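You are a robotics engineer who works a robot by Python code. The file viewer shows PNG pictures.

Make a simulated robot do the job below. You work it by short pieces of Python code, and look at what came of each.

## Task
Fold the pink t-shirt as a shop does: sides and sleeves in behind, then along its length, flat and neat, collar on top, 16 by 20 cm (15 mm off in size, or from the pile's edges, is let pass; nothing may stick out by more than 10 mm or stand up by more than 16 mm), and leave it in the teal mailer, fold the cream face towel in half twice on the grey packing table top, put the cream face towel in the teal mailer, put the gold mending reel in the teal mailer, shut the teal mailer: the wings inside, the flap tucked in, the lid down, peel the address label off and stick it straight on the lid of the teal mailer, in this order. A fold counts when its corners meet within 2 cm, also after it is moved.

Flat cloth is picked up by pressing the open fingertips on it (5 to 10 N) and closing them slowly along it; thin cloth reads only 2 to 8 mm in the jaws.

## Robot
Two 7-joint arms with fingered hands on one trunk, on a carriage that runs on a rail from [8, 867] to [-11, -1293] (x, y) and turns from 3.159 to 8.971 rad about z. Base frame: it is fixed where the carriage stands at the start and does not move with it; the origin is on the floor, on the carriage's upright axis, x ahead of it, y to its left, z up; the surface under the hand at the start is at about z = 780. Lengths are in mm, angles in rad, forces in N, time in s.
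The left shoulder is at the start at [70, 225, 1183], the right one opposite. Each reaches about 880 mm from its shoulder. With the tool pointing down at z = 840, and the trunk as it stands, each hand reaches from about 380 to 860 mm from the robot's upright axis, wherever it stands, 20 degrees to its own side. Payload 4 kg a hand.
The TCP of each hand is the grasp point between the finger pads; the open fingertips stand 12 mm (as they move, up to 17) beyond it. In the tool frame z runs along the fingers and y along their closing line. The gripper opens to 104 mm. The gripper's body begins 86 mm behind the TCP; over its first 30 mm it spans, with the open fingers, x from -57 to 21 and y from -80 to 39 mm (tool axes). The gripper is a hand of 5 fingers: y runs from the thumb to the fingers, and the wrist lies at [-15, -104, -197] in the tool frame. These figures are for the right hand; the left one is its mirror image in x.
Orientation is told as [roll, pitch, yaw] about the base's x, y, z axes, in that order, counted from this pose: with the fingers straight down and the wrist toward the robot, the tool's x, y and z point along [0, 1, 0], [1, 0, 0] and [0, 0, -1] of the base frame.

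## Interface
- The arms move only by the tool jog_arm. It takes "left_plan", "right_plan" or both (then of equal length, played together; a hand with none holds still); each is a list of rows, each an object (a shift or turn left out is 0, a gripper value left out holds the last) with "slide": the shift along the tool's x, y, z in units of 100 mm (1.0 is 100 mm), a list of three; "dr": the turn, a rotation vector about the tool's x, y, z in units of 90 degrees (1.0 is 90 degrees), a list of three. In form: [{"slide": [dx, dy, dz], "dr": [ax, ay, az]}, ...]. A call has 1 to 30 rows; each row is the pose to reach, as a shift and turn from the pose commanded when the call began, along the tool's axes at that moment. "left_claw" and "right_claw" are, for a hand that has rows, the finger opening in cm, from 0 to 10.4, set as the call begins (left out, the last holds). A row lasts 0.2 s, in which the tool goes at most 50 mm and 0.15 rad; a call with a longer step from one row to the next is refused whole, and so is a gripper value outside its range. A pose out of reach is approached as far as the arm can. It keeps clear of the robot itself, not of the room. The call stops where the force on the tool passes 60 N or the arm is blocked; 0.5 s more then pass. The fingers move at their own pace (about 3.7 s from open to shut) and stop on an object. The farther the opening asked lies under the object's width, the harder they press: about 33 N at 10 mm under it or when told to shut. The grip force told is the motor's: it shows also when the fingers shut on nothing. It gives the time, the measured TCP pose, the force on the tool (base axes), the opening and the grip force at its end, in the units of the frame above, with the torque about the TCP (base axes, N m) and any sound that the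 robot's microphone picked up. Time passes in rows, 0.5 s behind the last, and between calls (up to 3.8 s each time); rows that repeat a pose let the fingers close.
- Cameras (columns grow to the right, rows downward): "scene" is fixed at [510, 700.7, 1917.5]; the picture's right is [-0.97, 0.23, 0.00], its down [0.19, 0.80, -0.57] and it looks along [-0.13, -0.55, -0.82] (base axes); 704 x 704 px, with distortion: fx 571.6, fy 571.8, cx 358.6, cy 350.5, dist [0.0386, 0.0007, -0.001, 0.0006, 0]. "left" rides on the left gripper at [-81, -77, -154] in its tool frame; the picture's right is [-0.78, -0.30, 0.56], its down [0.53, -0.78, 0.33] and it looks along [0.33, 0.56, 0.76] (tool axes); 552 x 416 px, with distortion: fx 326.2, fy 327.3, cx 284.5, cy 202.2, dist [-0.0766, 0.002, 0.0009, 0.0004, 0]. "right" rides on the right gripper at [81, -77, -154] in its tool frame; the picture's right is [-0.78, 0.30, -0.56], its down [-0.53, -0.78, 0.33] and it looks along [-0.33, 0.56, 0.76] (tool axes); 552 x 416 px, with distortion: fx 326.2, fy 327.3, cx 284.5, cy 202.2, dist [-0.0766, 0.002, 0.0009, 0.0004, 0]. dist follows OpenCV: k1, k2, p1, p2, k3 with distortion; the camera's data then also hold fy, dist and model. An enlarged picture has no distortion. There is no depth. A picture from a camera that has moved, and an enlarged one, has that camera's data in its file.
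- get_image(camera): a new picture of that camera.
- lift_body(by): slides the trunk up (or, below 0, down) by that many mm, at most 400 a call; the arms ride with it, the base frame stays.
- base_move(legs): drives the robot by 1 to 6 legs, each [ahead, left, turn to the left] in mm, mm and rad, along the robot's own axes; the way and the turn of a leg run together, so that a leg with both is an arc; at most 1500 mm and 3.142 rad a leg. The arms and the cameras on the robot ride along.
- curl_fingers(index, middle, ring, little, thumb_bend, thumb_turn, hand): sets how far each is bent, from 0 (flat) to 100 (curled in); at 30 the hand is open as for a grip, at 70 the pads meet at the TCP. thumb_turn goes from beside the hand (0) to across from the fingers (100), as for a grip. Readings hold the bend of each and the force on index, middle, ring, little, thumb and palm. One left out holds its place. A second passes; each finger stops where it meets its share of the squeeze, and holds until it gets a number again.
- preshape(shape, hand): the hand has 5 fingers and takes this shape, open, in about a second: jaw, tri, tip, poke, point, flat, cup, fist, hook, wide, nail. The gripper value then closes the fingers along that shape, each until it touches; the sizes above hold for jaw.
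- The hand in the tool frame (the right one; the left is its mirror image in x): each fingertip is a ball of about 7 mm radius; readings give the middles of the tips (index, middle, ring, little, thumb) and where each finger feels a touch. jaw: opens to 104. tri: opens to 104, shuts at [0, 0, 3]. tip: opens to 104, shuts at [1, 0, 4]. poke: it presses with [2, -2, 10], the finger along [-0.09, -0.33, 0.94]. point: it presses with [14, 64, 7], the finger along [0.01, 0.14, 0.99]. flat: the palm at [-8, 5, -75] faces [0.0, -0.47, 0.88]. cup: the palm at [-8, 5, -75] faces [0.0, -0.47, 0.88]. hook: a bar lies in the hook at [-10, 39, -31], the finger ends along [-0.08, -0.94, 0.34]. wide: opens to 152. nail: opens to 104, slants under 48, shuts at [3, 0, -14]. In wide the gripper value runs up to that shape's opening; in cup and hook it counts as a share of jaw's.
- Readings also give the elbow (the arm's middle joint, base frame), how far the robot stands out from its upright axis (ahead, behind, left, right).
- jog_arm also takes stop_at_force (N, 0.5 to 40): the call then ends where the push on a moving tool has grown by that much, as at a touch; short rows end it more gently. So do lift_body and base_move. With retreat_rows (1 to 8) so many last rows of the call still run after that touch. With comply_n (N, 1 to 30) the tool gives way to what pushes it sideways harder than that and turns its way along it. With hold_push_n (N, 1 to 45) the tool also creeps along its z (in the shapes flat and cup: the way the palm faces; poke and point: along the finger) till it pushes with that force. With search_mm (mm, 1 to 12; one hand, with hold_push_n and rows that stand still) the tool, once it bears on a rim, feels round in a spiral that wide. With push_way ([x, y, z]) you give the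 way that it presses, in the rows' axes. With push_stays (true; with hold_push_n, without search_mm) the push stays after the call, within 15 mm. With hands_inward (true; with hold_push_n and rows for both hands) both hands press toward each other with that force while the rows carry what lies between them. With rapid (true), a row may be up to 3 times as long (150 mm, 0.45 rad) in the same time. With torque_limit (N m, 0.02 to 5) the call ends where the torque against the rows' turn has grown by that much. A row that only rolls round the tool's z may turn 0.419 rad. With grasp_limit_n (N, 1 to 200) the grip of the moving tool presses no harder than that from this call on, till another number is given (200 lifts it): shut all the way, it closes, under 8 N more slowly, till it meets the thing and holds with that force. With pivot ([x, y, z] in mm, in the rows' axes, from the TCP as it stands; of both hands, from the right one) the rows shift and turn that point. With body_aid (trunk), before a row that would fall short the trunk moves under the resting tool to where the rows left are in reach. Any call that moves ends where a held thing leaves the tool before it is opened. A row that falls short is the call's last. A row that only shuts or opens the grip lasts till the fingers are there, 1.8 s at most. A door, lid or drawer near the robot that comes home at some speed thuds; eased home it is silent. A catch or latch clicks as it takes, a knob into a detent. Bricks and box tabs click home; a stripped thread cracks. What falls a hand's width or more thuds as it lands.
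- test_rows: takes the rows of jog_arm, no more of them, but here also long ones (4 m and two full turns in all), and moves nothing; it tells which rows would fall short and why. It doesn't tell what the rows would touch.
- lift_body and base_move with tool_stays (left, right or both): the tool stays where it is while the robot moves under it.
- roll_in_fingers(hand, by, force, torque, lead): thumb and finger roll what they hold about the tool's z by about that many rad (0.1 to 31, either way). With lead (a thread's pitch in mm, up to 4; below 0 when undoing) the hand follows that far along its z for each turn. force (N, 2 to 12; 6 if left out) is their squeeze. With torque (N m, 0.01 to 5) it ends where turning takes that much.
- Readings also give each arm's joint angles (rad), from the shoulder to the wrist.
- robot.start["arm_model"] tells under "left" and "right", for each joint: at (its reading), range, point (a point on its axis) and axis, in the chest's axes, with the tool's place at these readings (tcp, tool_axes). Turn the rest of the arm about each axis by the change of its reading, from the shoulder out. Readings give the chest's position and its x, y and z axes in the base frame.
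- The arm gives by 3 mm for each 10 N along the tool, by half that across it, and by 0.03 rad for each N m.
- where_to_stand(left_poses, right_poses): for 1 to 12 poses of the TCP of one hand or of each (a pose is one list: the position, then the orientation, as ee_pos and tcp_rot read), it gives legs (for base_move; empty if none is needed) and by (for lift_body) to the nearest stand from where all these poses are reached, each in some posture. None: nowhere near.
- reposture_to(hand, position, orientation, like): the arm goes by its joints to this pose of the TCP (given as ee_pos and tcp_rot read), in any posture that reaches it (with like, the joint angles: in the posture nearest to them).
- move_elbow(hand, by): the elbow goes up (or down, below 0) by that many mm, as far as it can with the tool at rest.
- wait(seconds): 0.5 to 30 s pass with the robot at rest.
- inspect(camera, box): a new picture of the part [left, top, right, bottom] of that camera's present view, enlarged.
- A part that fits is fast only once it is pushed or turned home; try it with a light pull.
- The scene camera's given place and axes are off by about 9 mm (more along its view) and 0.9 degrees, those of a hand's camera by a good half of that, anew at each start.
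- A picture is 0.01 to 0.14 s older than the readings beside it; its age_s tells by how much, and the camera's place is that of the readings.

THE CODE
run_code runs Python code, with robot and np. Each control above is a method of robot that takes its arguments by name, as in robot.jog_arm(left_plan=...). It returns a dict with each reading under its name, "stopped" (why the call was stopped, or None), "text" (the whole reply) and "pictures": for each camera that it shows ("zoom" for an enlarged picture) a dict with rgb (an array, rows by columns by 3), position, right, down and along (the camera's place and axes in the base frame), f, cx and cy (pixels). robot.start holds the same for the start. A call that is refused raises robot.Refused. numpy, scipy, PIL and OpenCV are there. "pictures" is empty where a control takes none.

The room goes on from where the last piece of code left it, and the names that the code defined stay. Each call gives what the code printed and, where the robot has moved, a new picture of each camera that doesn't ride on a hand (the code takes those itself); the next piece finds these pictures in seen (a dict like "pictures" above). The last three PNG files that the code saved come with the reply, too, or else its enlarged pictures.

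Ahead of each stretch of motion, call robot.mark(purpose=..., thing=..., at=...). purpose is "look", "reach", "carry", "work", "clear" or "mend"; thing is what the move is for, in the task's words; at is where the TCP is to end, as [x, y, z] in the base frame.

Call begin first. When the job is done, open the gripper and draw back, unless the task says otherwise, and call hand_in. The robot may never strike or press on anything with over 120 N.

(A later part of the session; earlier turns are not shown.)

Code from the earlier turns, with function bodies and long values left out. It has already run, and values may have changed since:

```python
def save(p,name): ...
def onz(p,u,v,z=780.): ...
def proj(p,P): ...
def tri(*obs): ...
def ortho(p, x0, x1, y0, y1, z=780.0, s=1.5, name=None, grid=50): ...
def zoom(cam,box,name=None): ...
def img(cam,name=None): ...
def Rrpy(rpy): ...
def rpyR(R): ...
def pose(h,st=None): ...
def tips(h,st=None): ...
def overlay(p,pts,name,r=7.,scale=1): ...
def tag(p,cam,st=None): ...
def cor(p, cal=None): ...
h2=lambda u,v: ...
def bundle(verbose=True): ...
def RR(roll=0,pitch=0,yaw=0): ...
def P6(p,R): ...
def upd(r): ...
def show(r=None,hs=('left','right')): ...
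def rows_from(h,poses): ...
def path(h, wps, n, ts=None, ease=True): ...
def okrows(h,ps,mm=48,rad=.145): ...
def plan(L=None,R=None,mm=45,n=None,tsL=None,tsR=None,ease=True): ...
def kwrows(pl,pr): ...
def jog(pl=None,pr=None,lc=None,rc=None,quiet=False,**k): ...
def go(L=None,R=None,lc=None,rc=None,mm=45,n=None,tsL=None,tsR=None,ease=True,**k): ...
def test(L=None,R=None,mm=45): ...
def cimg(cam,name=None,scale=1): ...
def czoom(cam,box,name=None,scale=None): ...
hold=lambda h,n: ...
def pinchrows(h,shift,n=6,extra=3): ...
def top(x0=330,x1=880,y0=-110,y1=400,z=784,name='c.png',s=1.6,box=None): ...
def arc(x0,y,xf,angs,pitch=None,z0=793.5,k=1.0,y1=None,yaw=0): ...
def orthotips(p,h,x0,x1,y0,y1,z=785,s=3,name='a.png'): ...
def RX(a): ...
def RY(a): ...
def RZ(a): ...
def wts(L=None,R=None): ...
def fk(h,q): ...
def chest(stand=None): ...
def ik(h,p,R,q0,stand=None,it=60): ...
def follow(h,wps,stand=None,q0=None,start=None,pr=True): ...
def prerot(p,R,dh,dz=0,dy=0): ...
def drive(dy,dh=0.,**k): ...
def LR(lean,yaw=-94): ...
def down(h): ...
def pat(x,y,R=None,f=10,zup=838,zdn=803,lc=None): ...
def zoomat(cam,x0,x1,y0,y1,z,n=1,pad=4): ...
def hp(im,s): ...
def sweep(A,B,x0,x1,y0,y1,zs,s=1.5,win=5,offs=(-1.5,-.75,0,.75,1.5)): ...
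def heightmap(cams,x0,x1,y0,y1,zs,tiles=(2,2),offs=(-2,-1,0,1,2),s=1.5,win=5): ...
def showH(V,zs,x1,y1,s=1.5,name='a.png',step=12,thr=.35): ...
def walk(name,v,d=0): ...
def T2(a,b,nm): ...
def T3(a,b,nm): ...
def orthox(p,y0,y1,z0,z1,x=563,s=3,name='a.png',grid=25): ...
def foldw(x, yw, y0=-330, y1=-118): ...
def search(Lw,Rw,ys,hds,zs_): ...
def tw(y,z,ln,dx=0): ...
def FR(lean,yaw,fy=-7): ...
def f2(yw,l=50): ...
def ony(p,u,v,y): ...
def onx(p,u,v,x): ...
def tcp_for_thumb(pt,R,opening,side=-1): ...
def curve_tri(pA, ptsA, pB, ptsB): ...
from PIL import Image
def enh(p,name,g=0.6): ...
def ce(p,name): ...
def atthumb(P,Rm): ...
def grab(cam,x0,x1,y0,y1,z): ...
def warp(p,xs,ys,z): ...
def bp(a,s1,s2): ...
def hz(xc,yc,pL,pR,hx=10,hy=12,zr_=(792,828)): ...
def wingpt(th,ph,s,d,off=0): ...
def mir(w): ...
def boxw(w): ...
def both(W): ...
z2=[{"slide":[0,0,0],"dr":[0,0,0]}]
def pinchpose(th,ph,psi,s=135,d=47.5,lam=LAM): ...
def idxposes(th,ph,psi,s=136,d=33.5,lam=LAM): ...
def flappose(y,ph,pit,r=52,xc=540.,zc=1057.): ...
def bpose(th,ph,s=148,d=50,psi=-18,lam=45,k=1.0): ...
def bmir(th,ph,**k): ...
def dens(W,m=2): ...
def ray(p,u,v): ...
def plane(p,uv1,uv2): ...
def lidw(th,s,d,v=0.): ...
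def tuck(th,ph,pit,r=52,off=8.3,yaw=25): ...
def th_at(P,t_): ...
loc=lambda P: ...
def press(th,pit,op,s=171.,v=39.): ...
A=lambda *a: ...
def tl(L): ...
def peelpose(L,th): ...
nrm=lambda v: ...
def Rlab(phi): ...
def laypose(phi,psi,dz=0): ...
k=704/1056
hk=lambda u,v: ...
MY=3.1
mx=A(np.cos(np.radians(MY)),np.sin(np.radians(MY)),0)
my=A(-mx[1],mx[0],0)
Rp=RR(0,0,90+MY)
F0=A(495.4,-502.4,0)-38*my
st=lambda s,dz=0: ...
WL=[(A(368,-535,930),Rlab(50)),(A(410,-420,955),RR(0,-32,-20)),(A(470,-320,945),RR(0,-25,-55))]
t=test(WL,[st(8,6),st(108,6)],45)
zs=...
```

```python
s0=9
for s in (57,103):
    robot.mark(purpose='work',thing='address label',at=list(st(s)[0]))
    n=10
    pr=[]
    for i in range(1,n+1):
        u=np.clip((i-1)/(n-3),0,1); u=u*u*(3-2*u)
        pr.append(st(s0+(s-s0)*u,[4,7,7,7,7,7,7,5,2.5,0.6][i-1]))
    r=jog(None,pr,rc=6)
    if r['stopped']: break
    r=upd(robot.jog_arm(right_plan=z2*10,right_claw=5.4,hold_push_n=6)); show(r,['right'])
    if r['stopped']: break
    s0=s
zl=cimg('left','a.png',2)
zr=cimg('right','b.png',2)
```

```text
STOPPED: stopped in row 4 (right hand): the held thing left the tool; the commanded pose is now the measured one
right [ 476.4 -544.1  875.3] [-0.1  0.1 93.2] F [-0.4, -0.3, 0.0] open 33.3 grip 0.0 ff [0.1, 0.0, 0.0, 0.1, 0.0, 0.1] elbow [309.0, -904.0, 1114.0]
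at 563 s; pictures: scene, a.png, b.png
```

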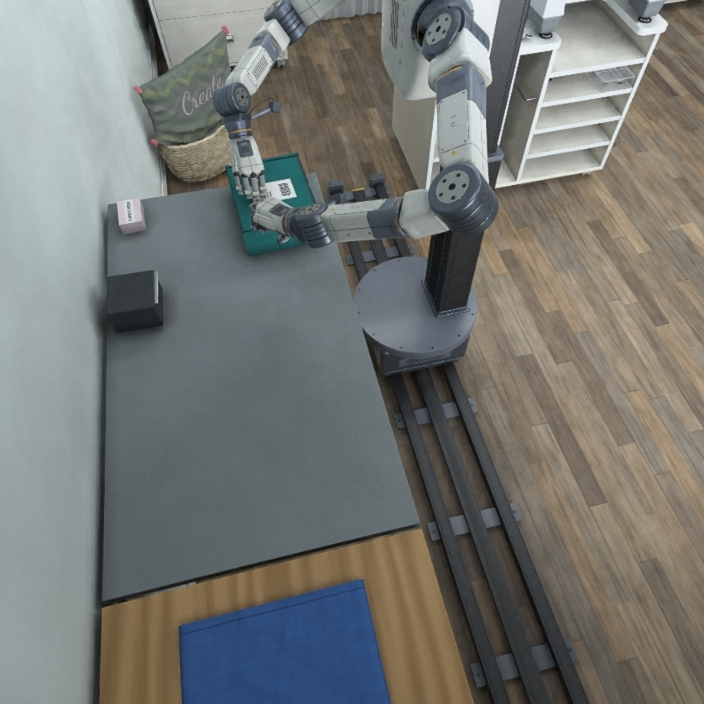

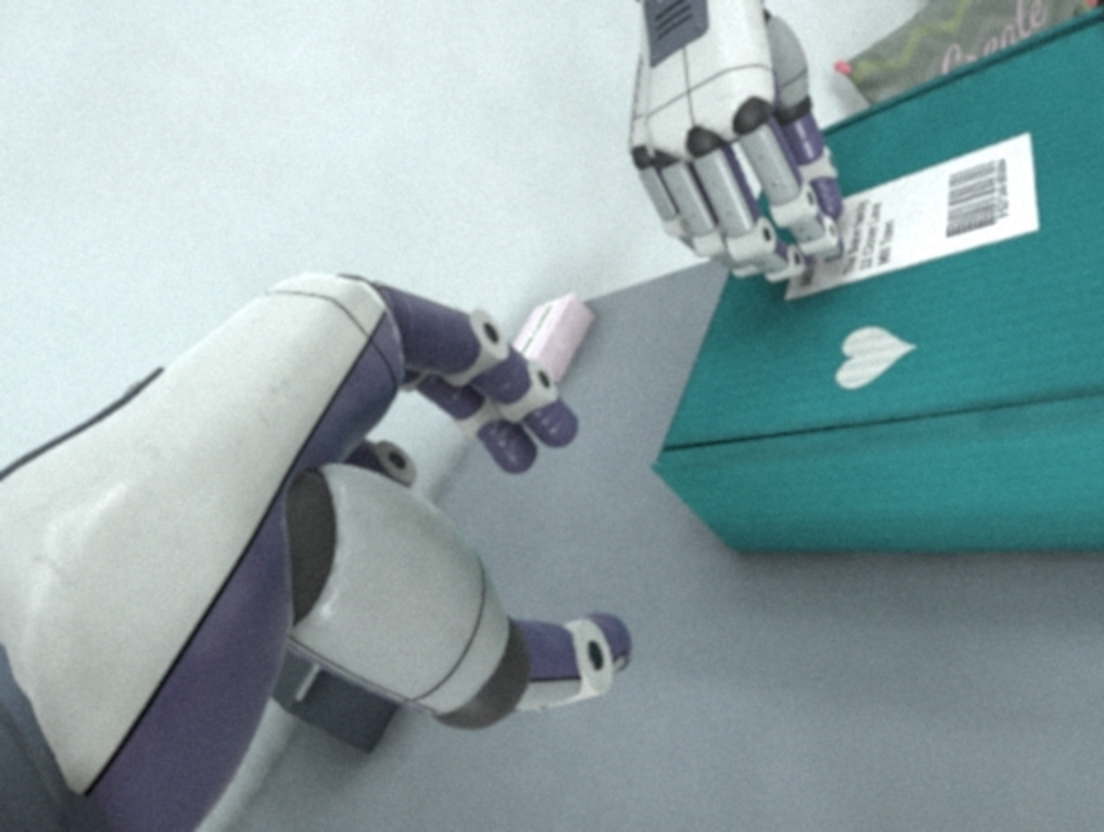

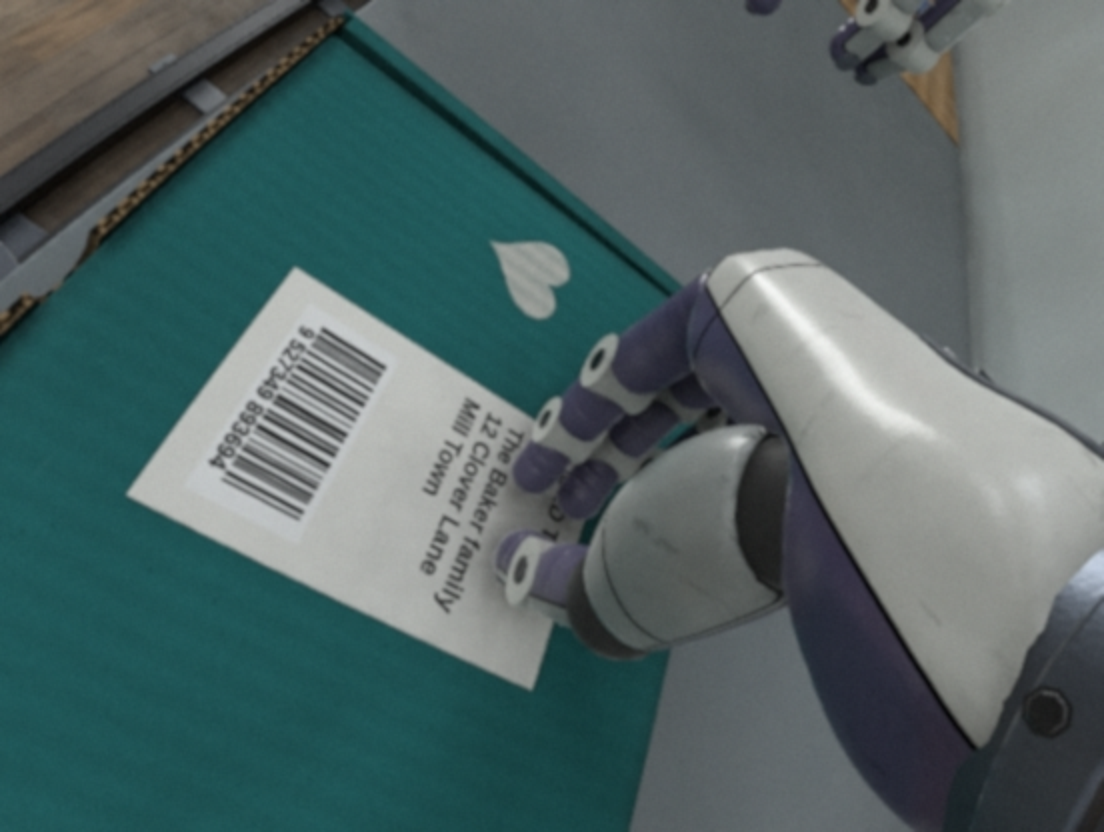

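```python
P=onz(cor(zr),*h2(533,690),860.5); Pn=onz(cor(zr),*h2(127,494),859); Pl=onz(cor(zr),*h2(296,266),859)
print(P.round(1),Pn.round(1),Pl.round(1))
F0=F0+A(-1,-3,0)
robot.mark(purpose='work',thing='address label',at=list(st(57)[0]))
r=jog(None,[st(24,6),st(36,7),st(49,6),st(56,3.5),st(57,0.6)],rc=6)
if not r['stopped']:
    r=upd(robot.jog_arm(right_plan=z2*10,right_claw=5.4,hold_push_n=6)); show(r,['right'])
if not r['stopped']:
    robot.mark(purpose='work',thing='address label',at=list(st(103)[0]))
    pr=[st(57,4),st(60,7),st(68,7),st(79,7),st(90,7),st(98,7),st(102,6),st(103,4),st(103,2),st(103,0.6)]
    r=jog(None,pr,rc=6)
    if r['stopped'] and 'held thing' in r['stopped']: r=jog(None,pr[4:],rc=6)
    if not r['stopped']:
        r=upd(robot.jog_arm(right_plan=z2*10,right_claw=5.4,hold_push_n=6)); show(r,['right'])
zl=cimg('left','a.png',2)
zr=cimg('right','b.png',2)
```

```text
[ 500.3 -586.6  860.5] [ 385.6 -594.3  859. ] [ 380.5 -518.2  859. ]
right [ 439.4 -546.3  871.9] [-0.1  0.2 93.2] F [-0.5, 0.0, 0.1] open 7.0 grip 0.1 ff [0.0, 0.0, 0.1, 0.0, 0.0, 0.1] elbow [294.0, -921.0, 1108.0]
right [ 439.4 -544.9  871. ] [-0.2 -0.1 93.3] F [-1.0, 0.3, 6.9] open 53.5 grip 0.1 ff [0.1, 3.6, 0.0, 0.0, 3.7, 0.0] elbow [294.0, -920.0, 1107.0]
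right [ 393.7 -549.5  869.9] [ 0.3 -0.2 92.8] F [-0.4, 0.3, 4.9] open 7.3 grip 0.0 ff [1.1, 0.6, 0.0, 0.0, 2.9, 0.0] elbow [274.0, -940.0, 1101.0]
right [ 393.6 -551.2  869.7] [ 0.2  0.1 92.9] F [-1.0, -2.2, 5.3] open 53.2 grip 0.0 ff [0.0, 4.1, 0.0, 0.0, 1.2, 0.0] elbow [274.0, -940.0, 1102.0]
at 574 s; pictures: scene, a.png, b.png
```

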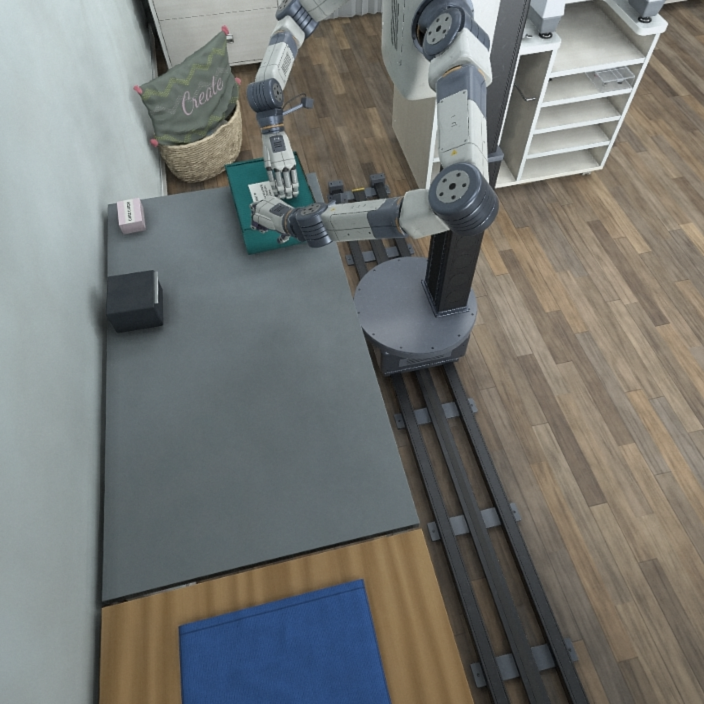

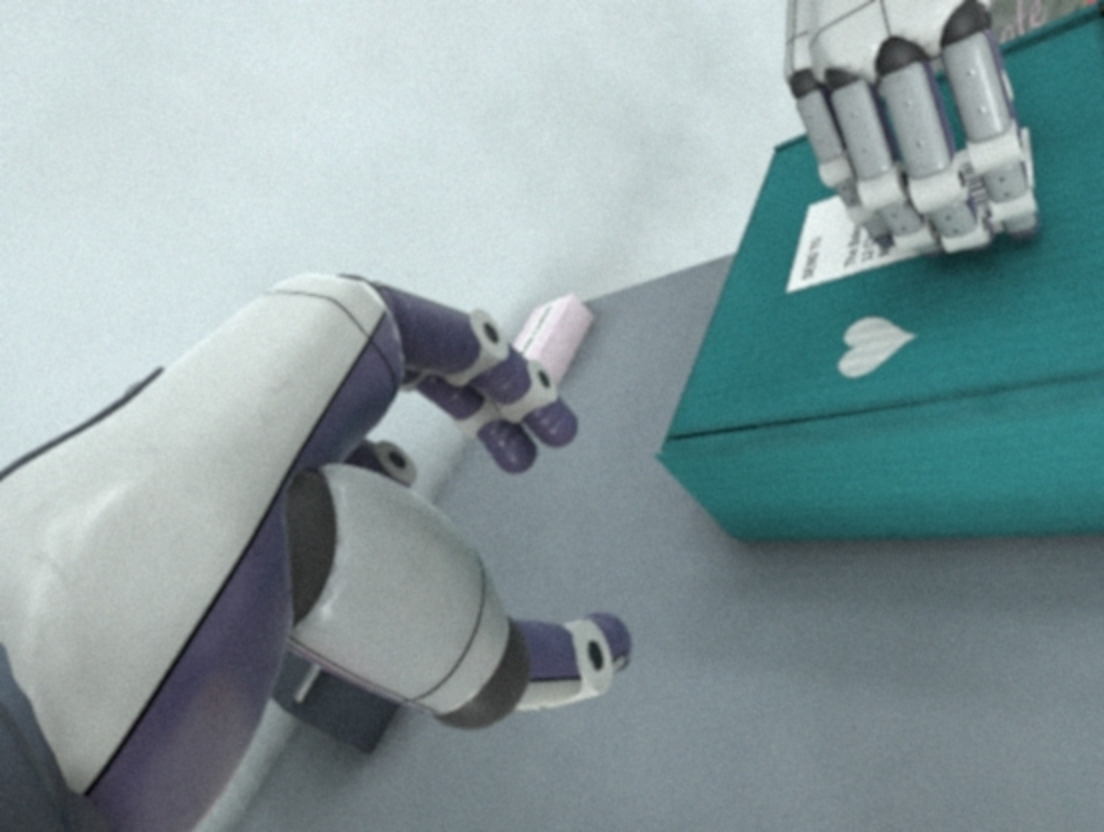

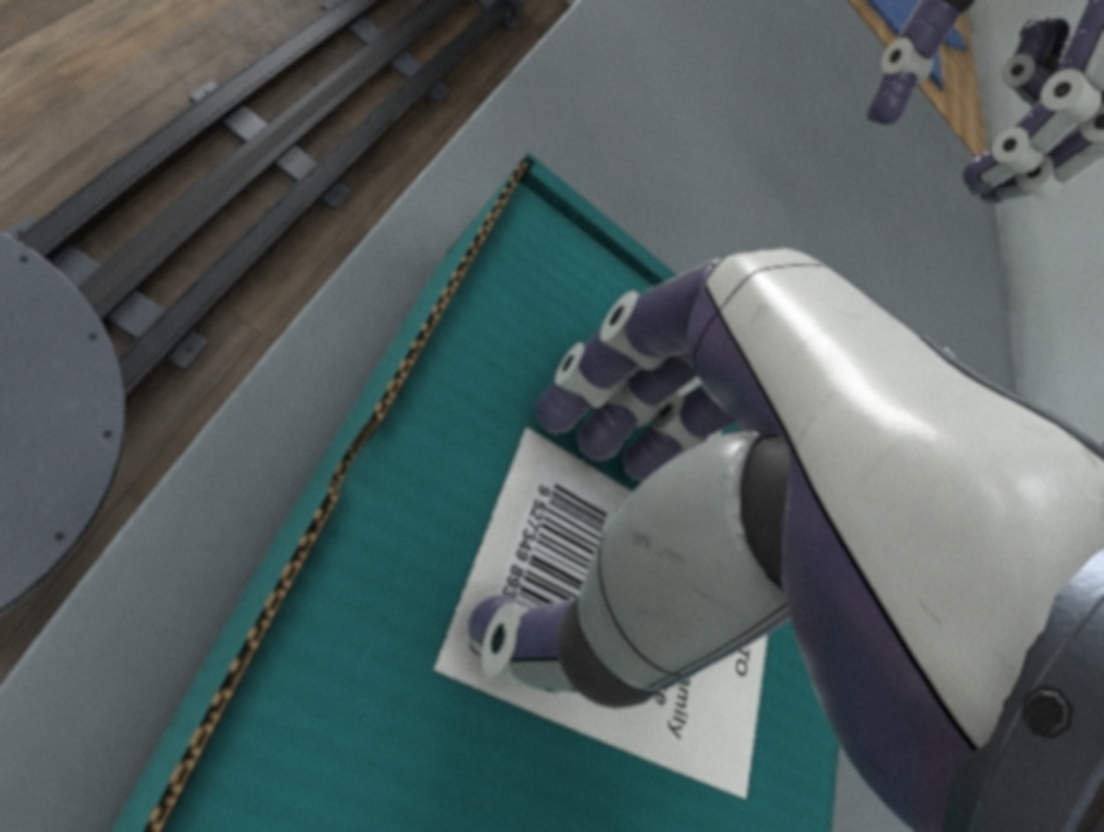

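```python
s0p=dict(robot.start['pictures']['scene']); s0p=tag(s0p,'scene'); s0c=cor(s0p)
zs=zoomat('scene',320,580,-720,-380,830,n=2,pad=5)
a=ortho(s0c,280,620,-760,-340,z=860.5,s=2.5,name='a.png',grid=20)
b=ortho(zs,280,620,-760,-340,z=860.5,s=2.5,name='b.png',grid=20)
print(onz(cor(zr),*h2(528,154),860.5),onz(cor(zl),*h2(657,455),860.5))
```

```text
[ 333.2 -427.   860.5] [ 540.1 -412.3  860.5]
at 574 s; pictures: a.png, b.png
```

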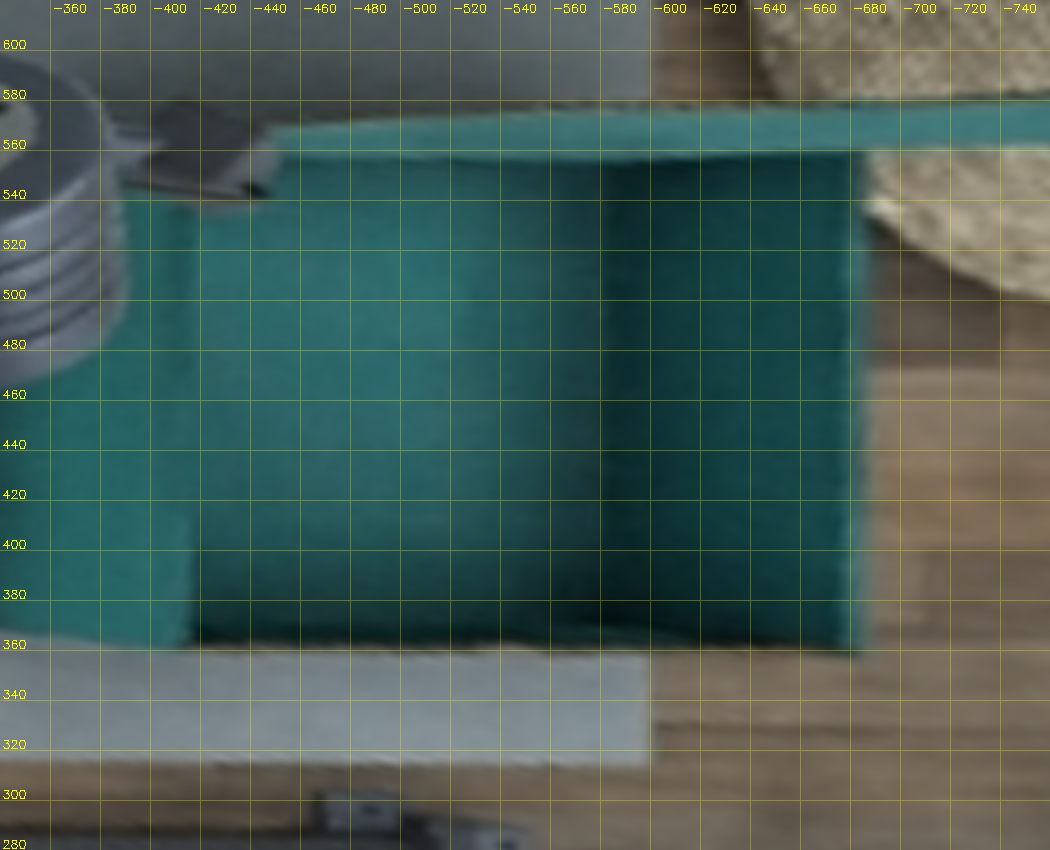

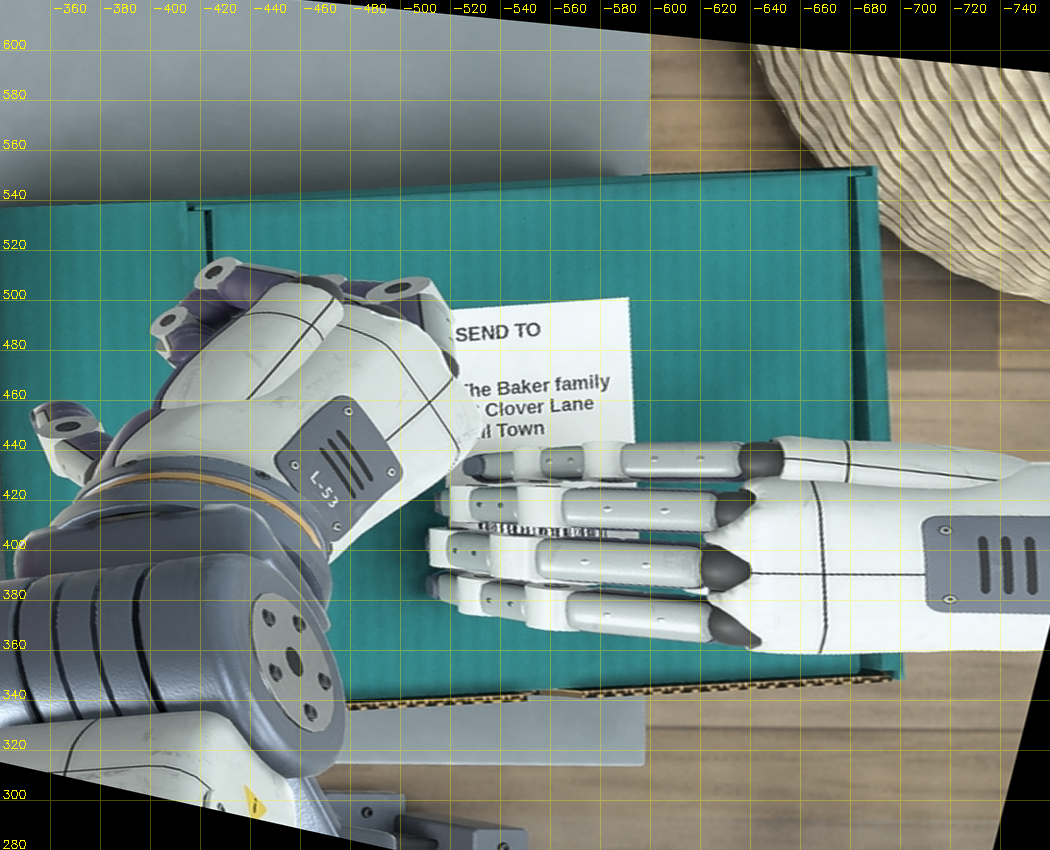

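```python
p,Rr=pose('right')
WR=[(p+A(0,0,25),Rr),(A(400,-600,945),RR(0,0,85)),(A(430,-725,975),RR(0,0,65))]
WL=[(A(460,-170,990),RR(0,-15,-40))]
t=test(WL,WR,45)
if 'every row' in t['text']:
    robot.mark(purpose='clear',thing='teal mailer',at=[430,-725,975])
    r=go(L=WL,R=WR,lc=90,rc=90,n=12)
    if r['stopped'] and 'held thing' in r['stopped']: r=go(L=WL,R=WR[1:],lc=90,rc=90,n=10)
zl=cimg('left','a.png',2)
zr=cimg('right','b.png',2)
zs=zoomat('scene',320,570,-710,-400,840,n=3,pad=5); Image.fromarray(zs['rgb']).resize((1408,1408),Image.BICUBIC).save('c.png')
```

```text
7 every row is in reach
left fingertips at the last pose, as now bent (base frame): [[479.0, -196.0, 995.0], [490.0, -185.0, 995.0], [460.0, -137.0, 1041.0], [465.0, -127.0, 1048.0], [436.0, -149.0, 979.0]]
right fingertips at the last pose, as now bent (base frame): [[439.0, -691.0, 969.0], [455.0, -698.0, 969.0], [471.0, -704.0, 973.0], [484.0, -708.0, 985.0], [416.0, -755.0, 970.0]]
left [ 460.  -169.5  990.2] [  0.  -14.9 -40. ] F [-0.6, 0.2, -0.7] open 92.2 grip 0.1 ff [0.0, 0.1, 0.0, 0.0, 0.0, 0.0] elbow [81.0, 17.0, 1305.0]
right [ 430.  -724.3  972.7] [-0.1  0.1 65. ] F [-0.4, 0.0, 0.1] open 90.1 grip 0.0 ff [0.0, 0.1, 0.0, 0.1, 0.0, 0.1] elbow [190.0, -1067.0, 1192.0]
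at 578 s; pictures: scene, a.png, b.png, c.png
```

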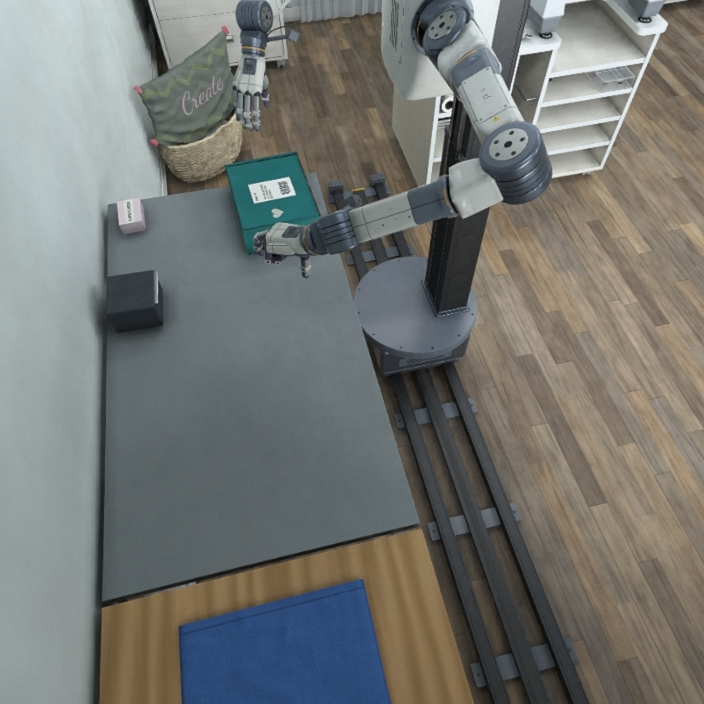

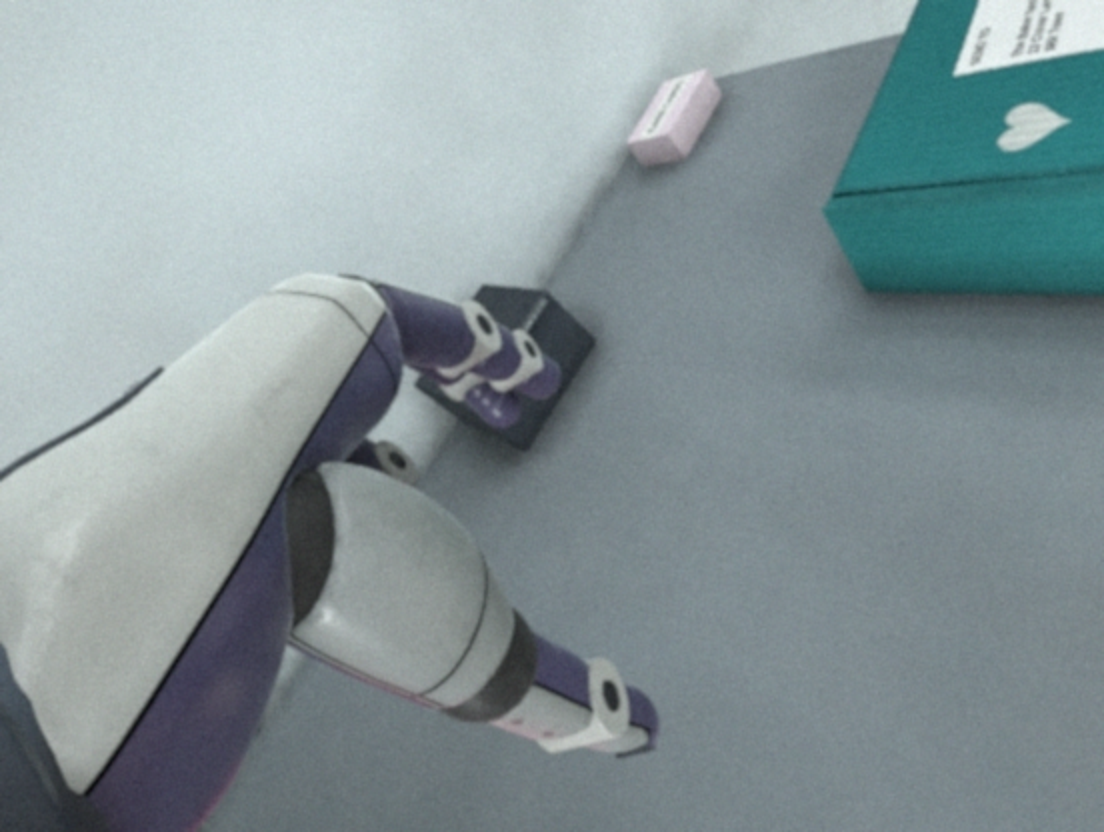

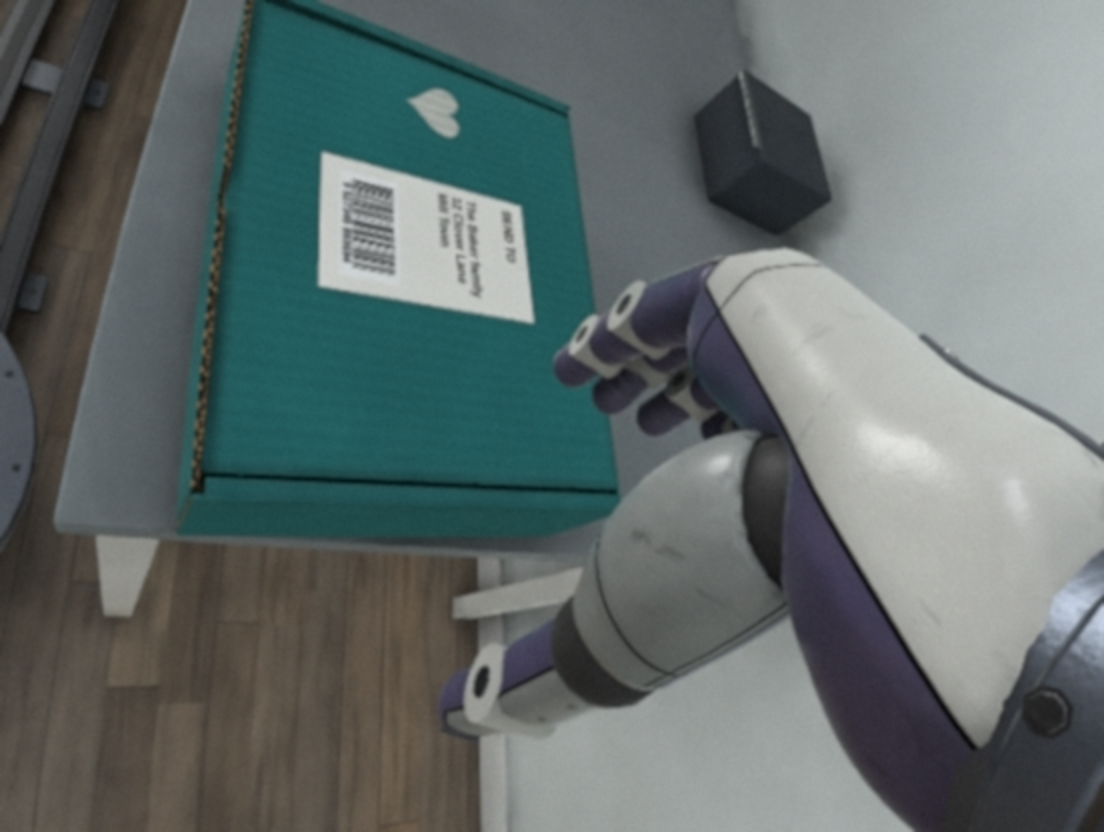

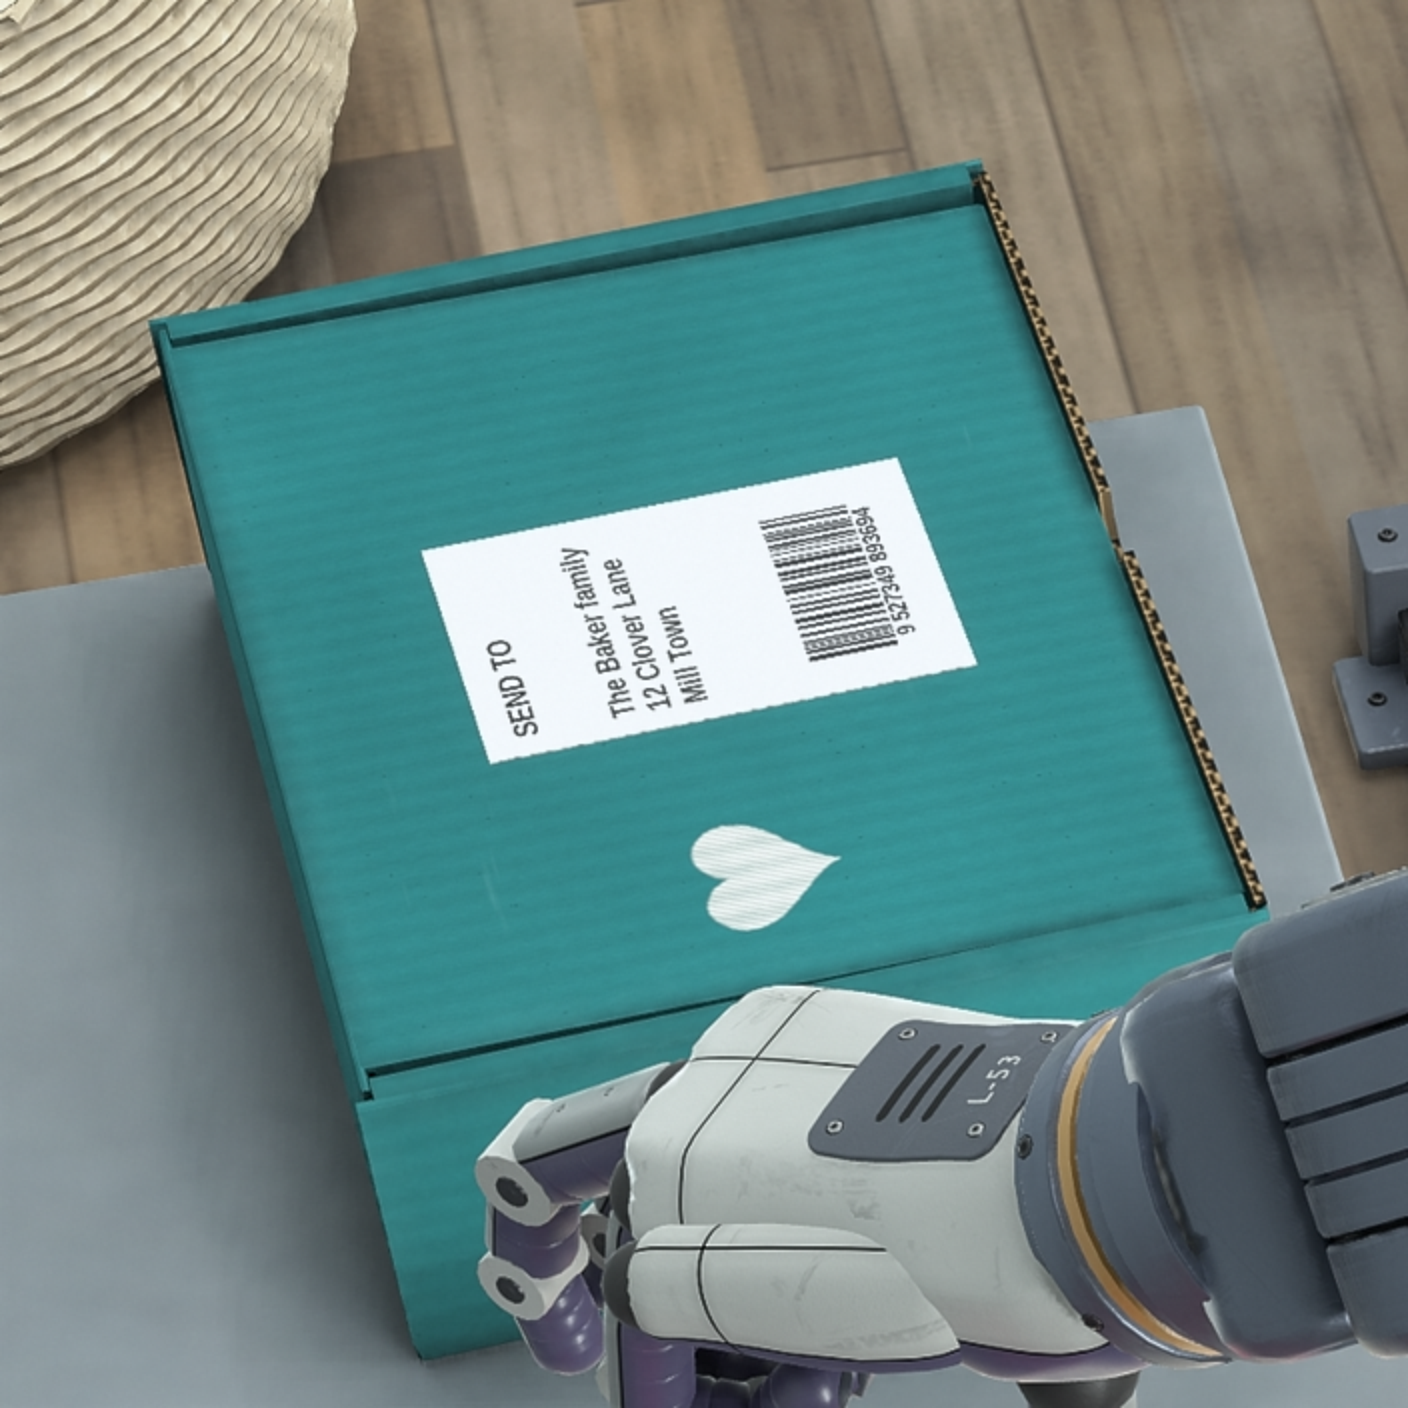

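```python
Lq={k:onz(zs,*h2(*uv),z) for k,(uv,z) in {'FL':((491,764),860),'FR':((421,550),860),'NR':((897,457),857.8),'NL':((978,665),857.8)}.items()}
Bq={k:onz(zs,*h2(*uv),860.5) for k,uv in {'BR':(149,323),'FR':(980,158),'FL':(1268,908),'BL':(357,1103)}.items()}
ang=lambda d:np.degrees(np.arctan2(-d[0],d[1]))
print('label',ang(Lq['FL']-Lq['FR']),ang(Lq['NL']-Lq['NR']),np.mean(list(Lq.values()),0))
print('box',ang(Bq['BL']-Bq['BR']),ang(Bq['FL']-Bq['FR']),np.mean(list(Bq.values()),0),Bq['FR'])
now=cimg('scene')
Image.fromarray(np.hstack([np.asarray(s0p['rgb']).astype(np.uint8),np.asarray(now['rgb']).astype(np.uint8)])).save('a.png')
ortho(zs,320,570,-720,-400,z=859,s=3.5,name='b.png',grid=0)
zr=czoom('right',[20,120,330,300],'c.png')
```

```text
label 4.188117838543546 4.110976044564575 [ 441.2 -558.2  858.9]
box 3.0143157511578096 3.059447312949068 [ 443.5 -558.   860.5] [ 348.1 -702.1  860.5]
at 578 s; pictures: a.png, b.png, c.png
```

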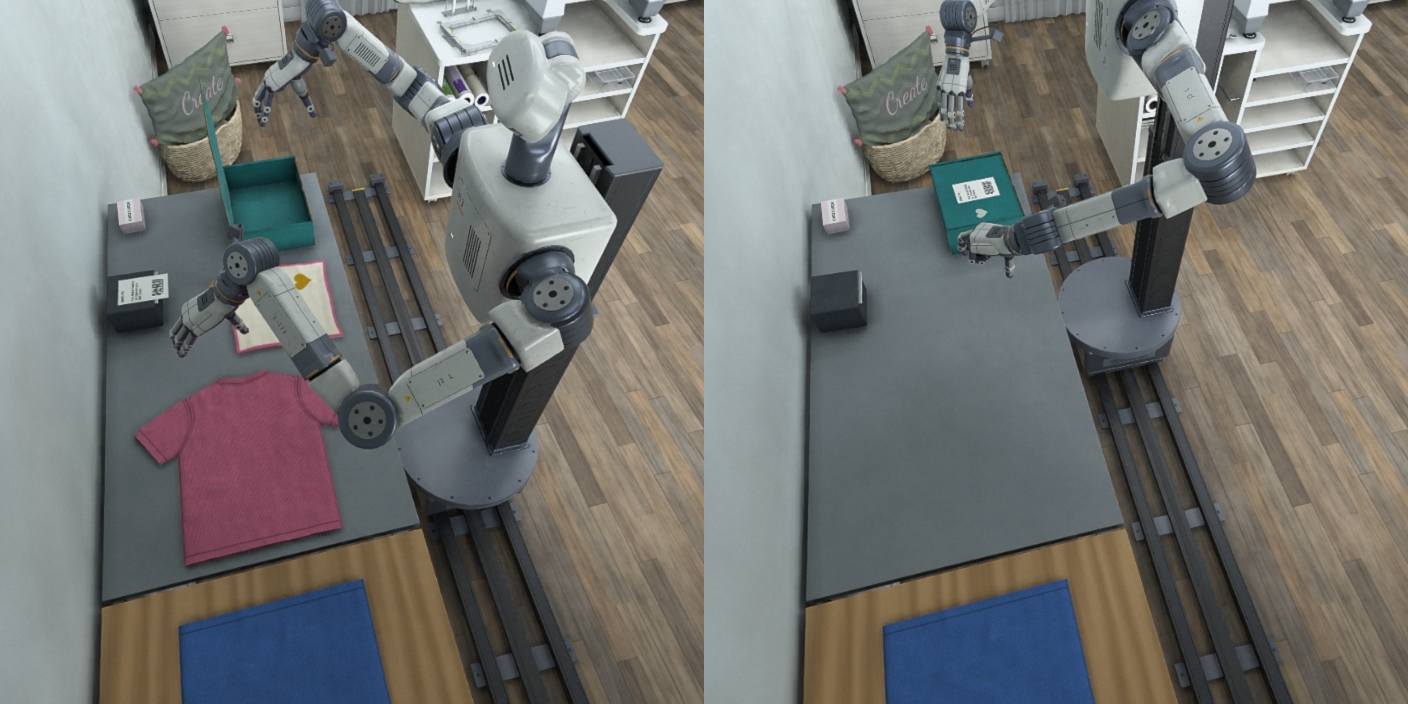

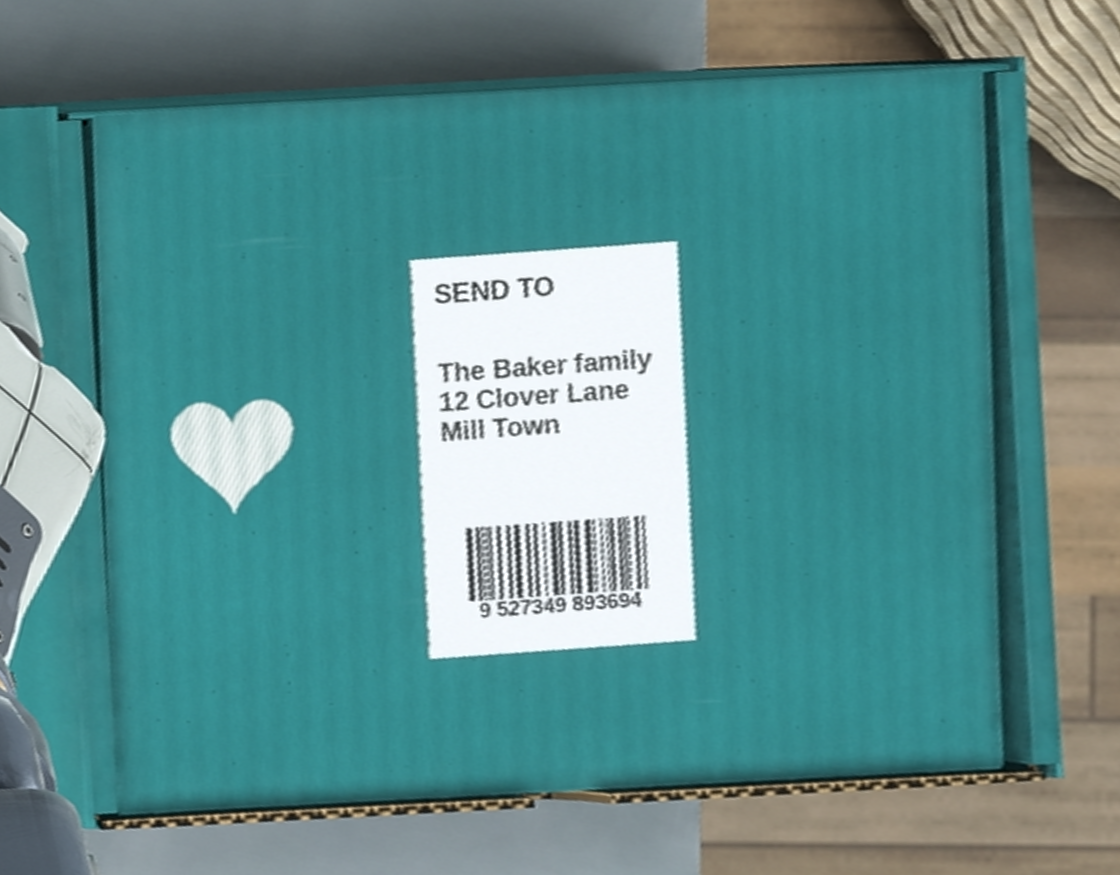

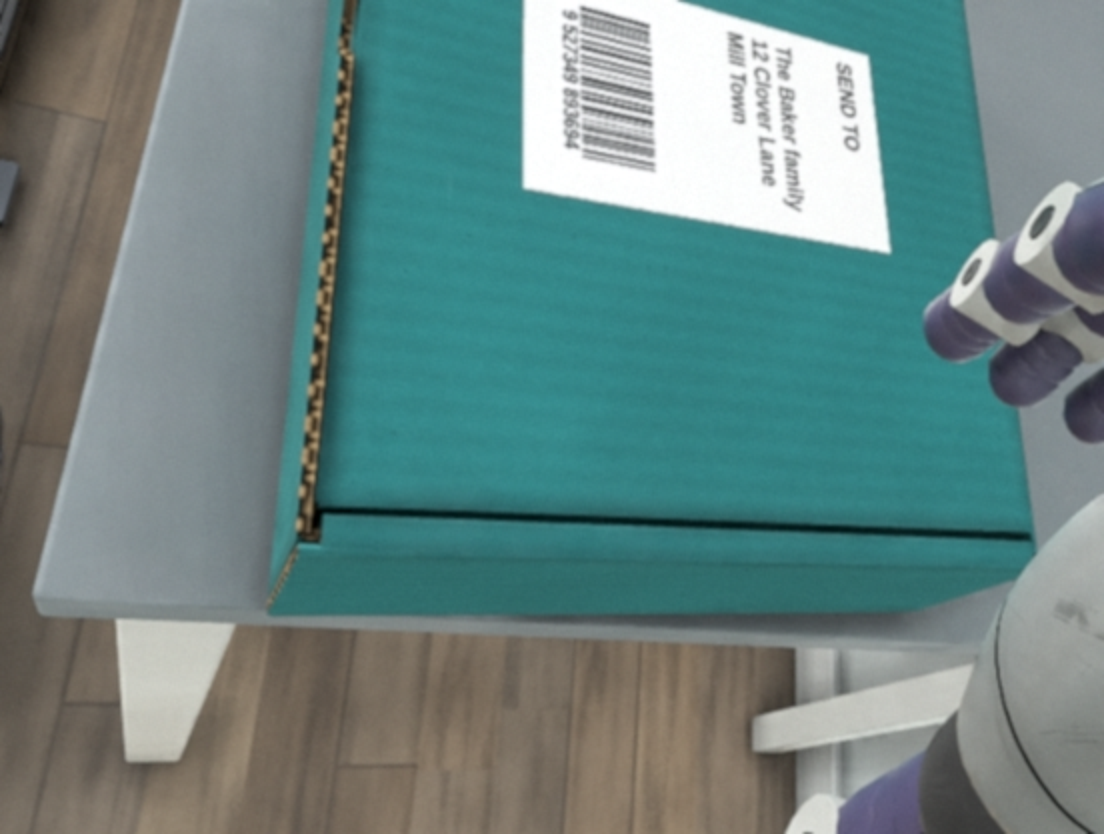

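Request:
hand_in()

```text
Handed in.
```

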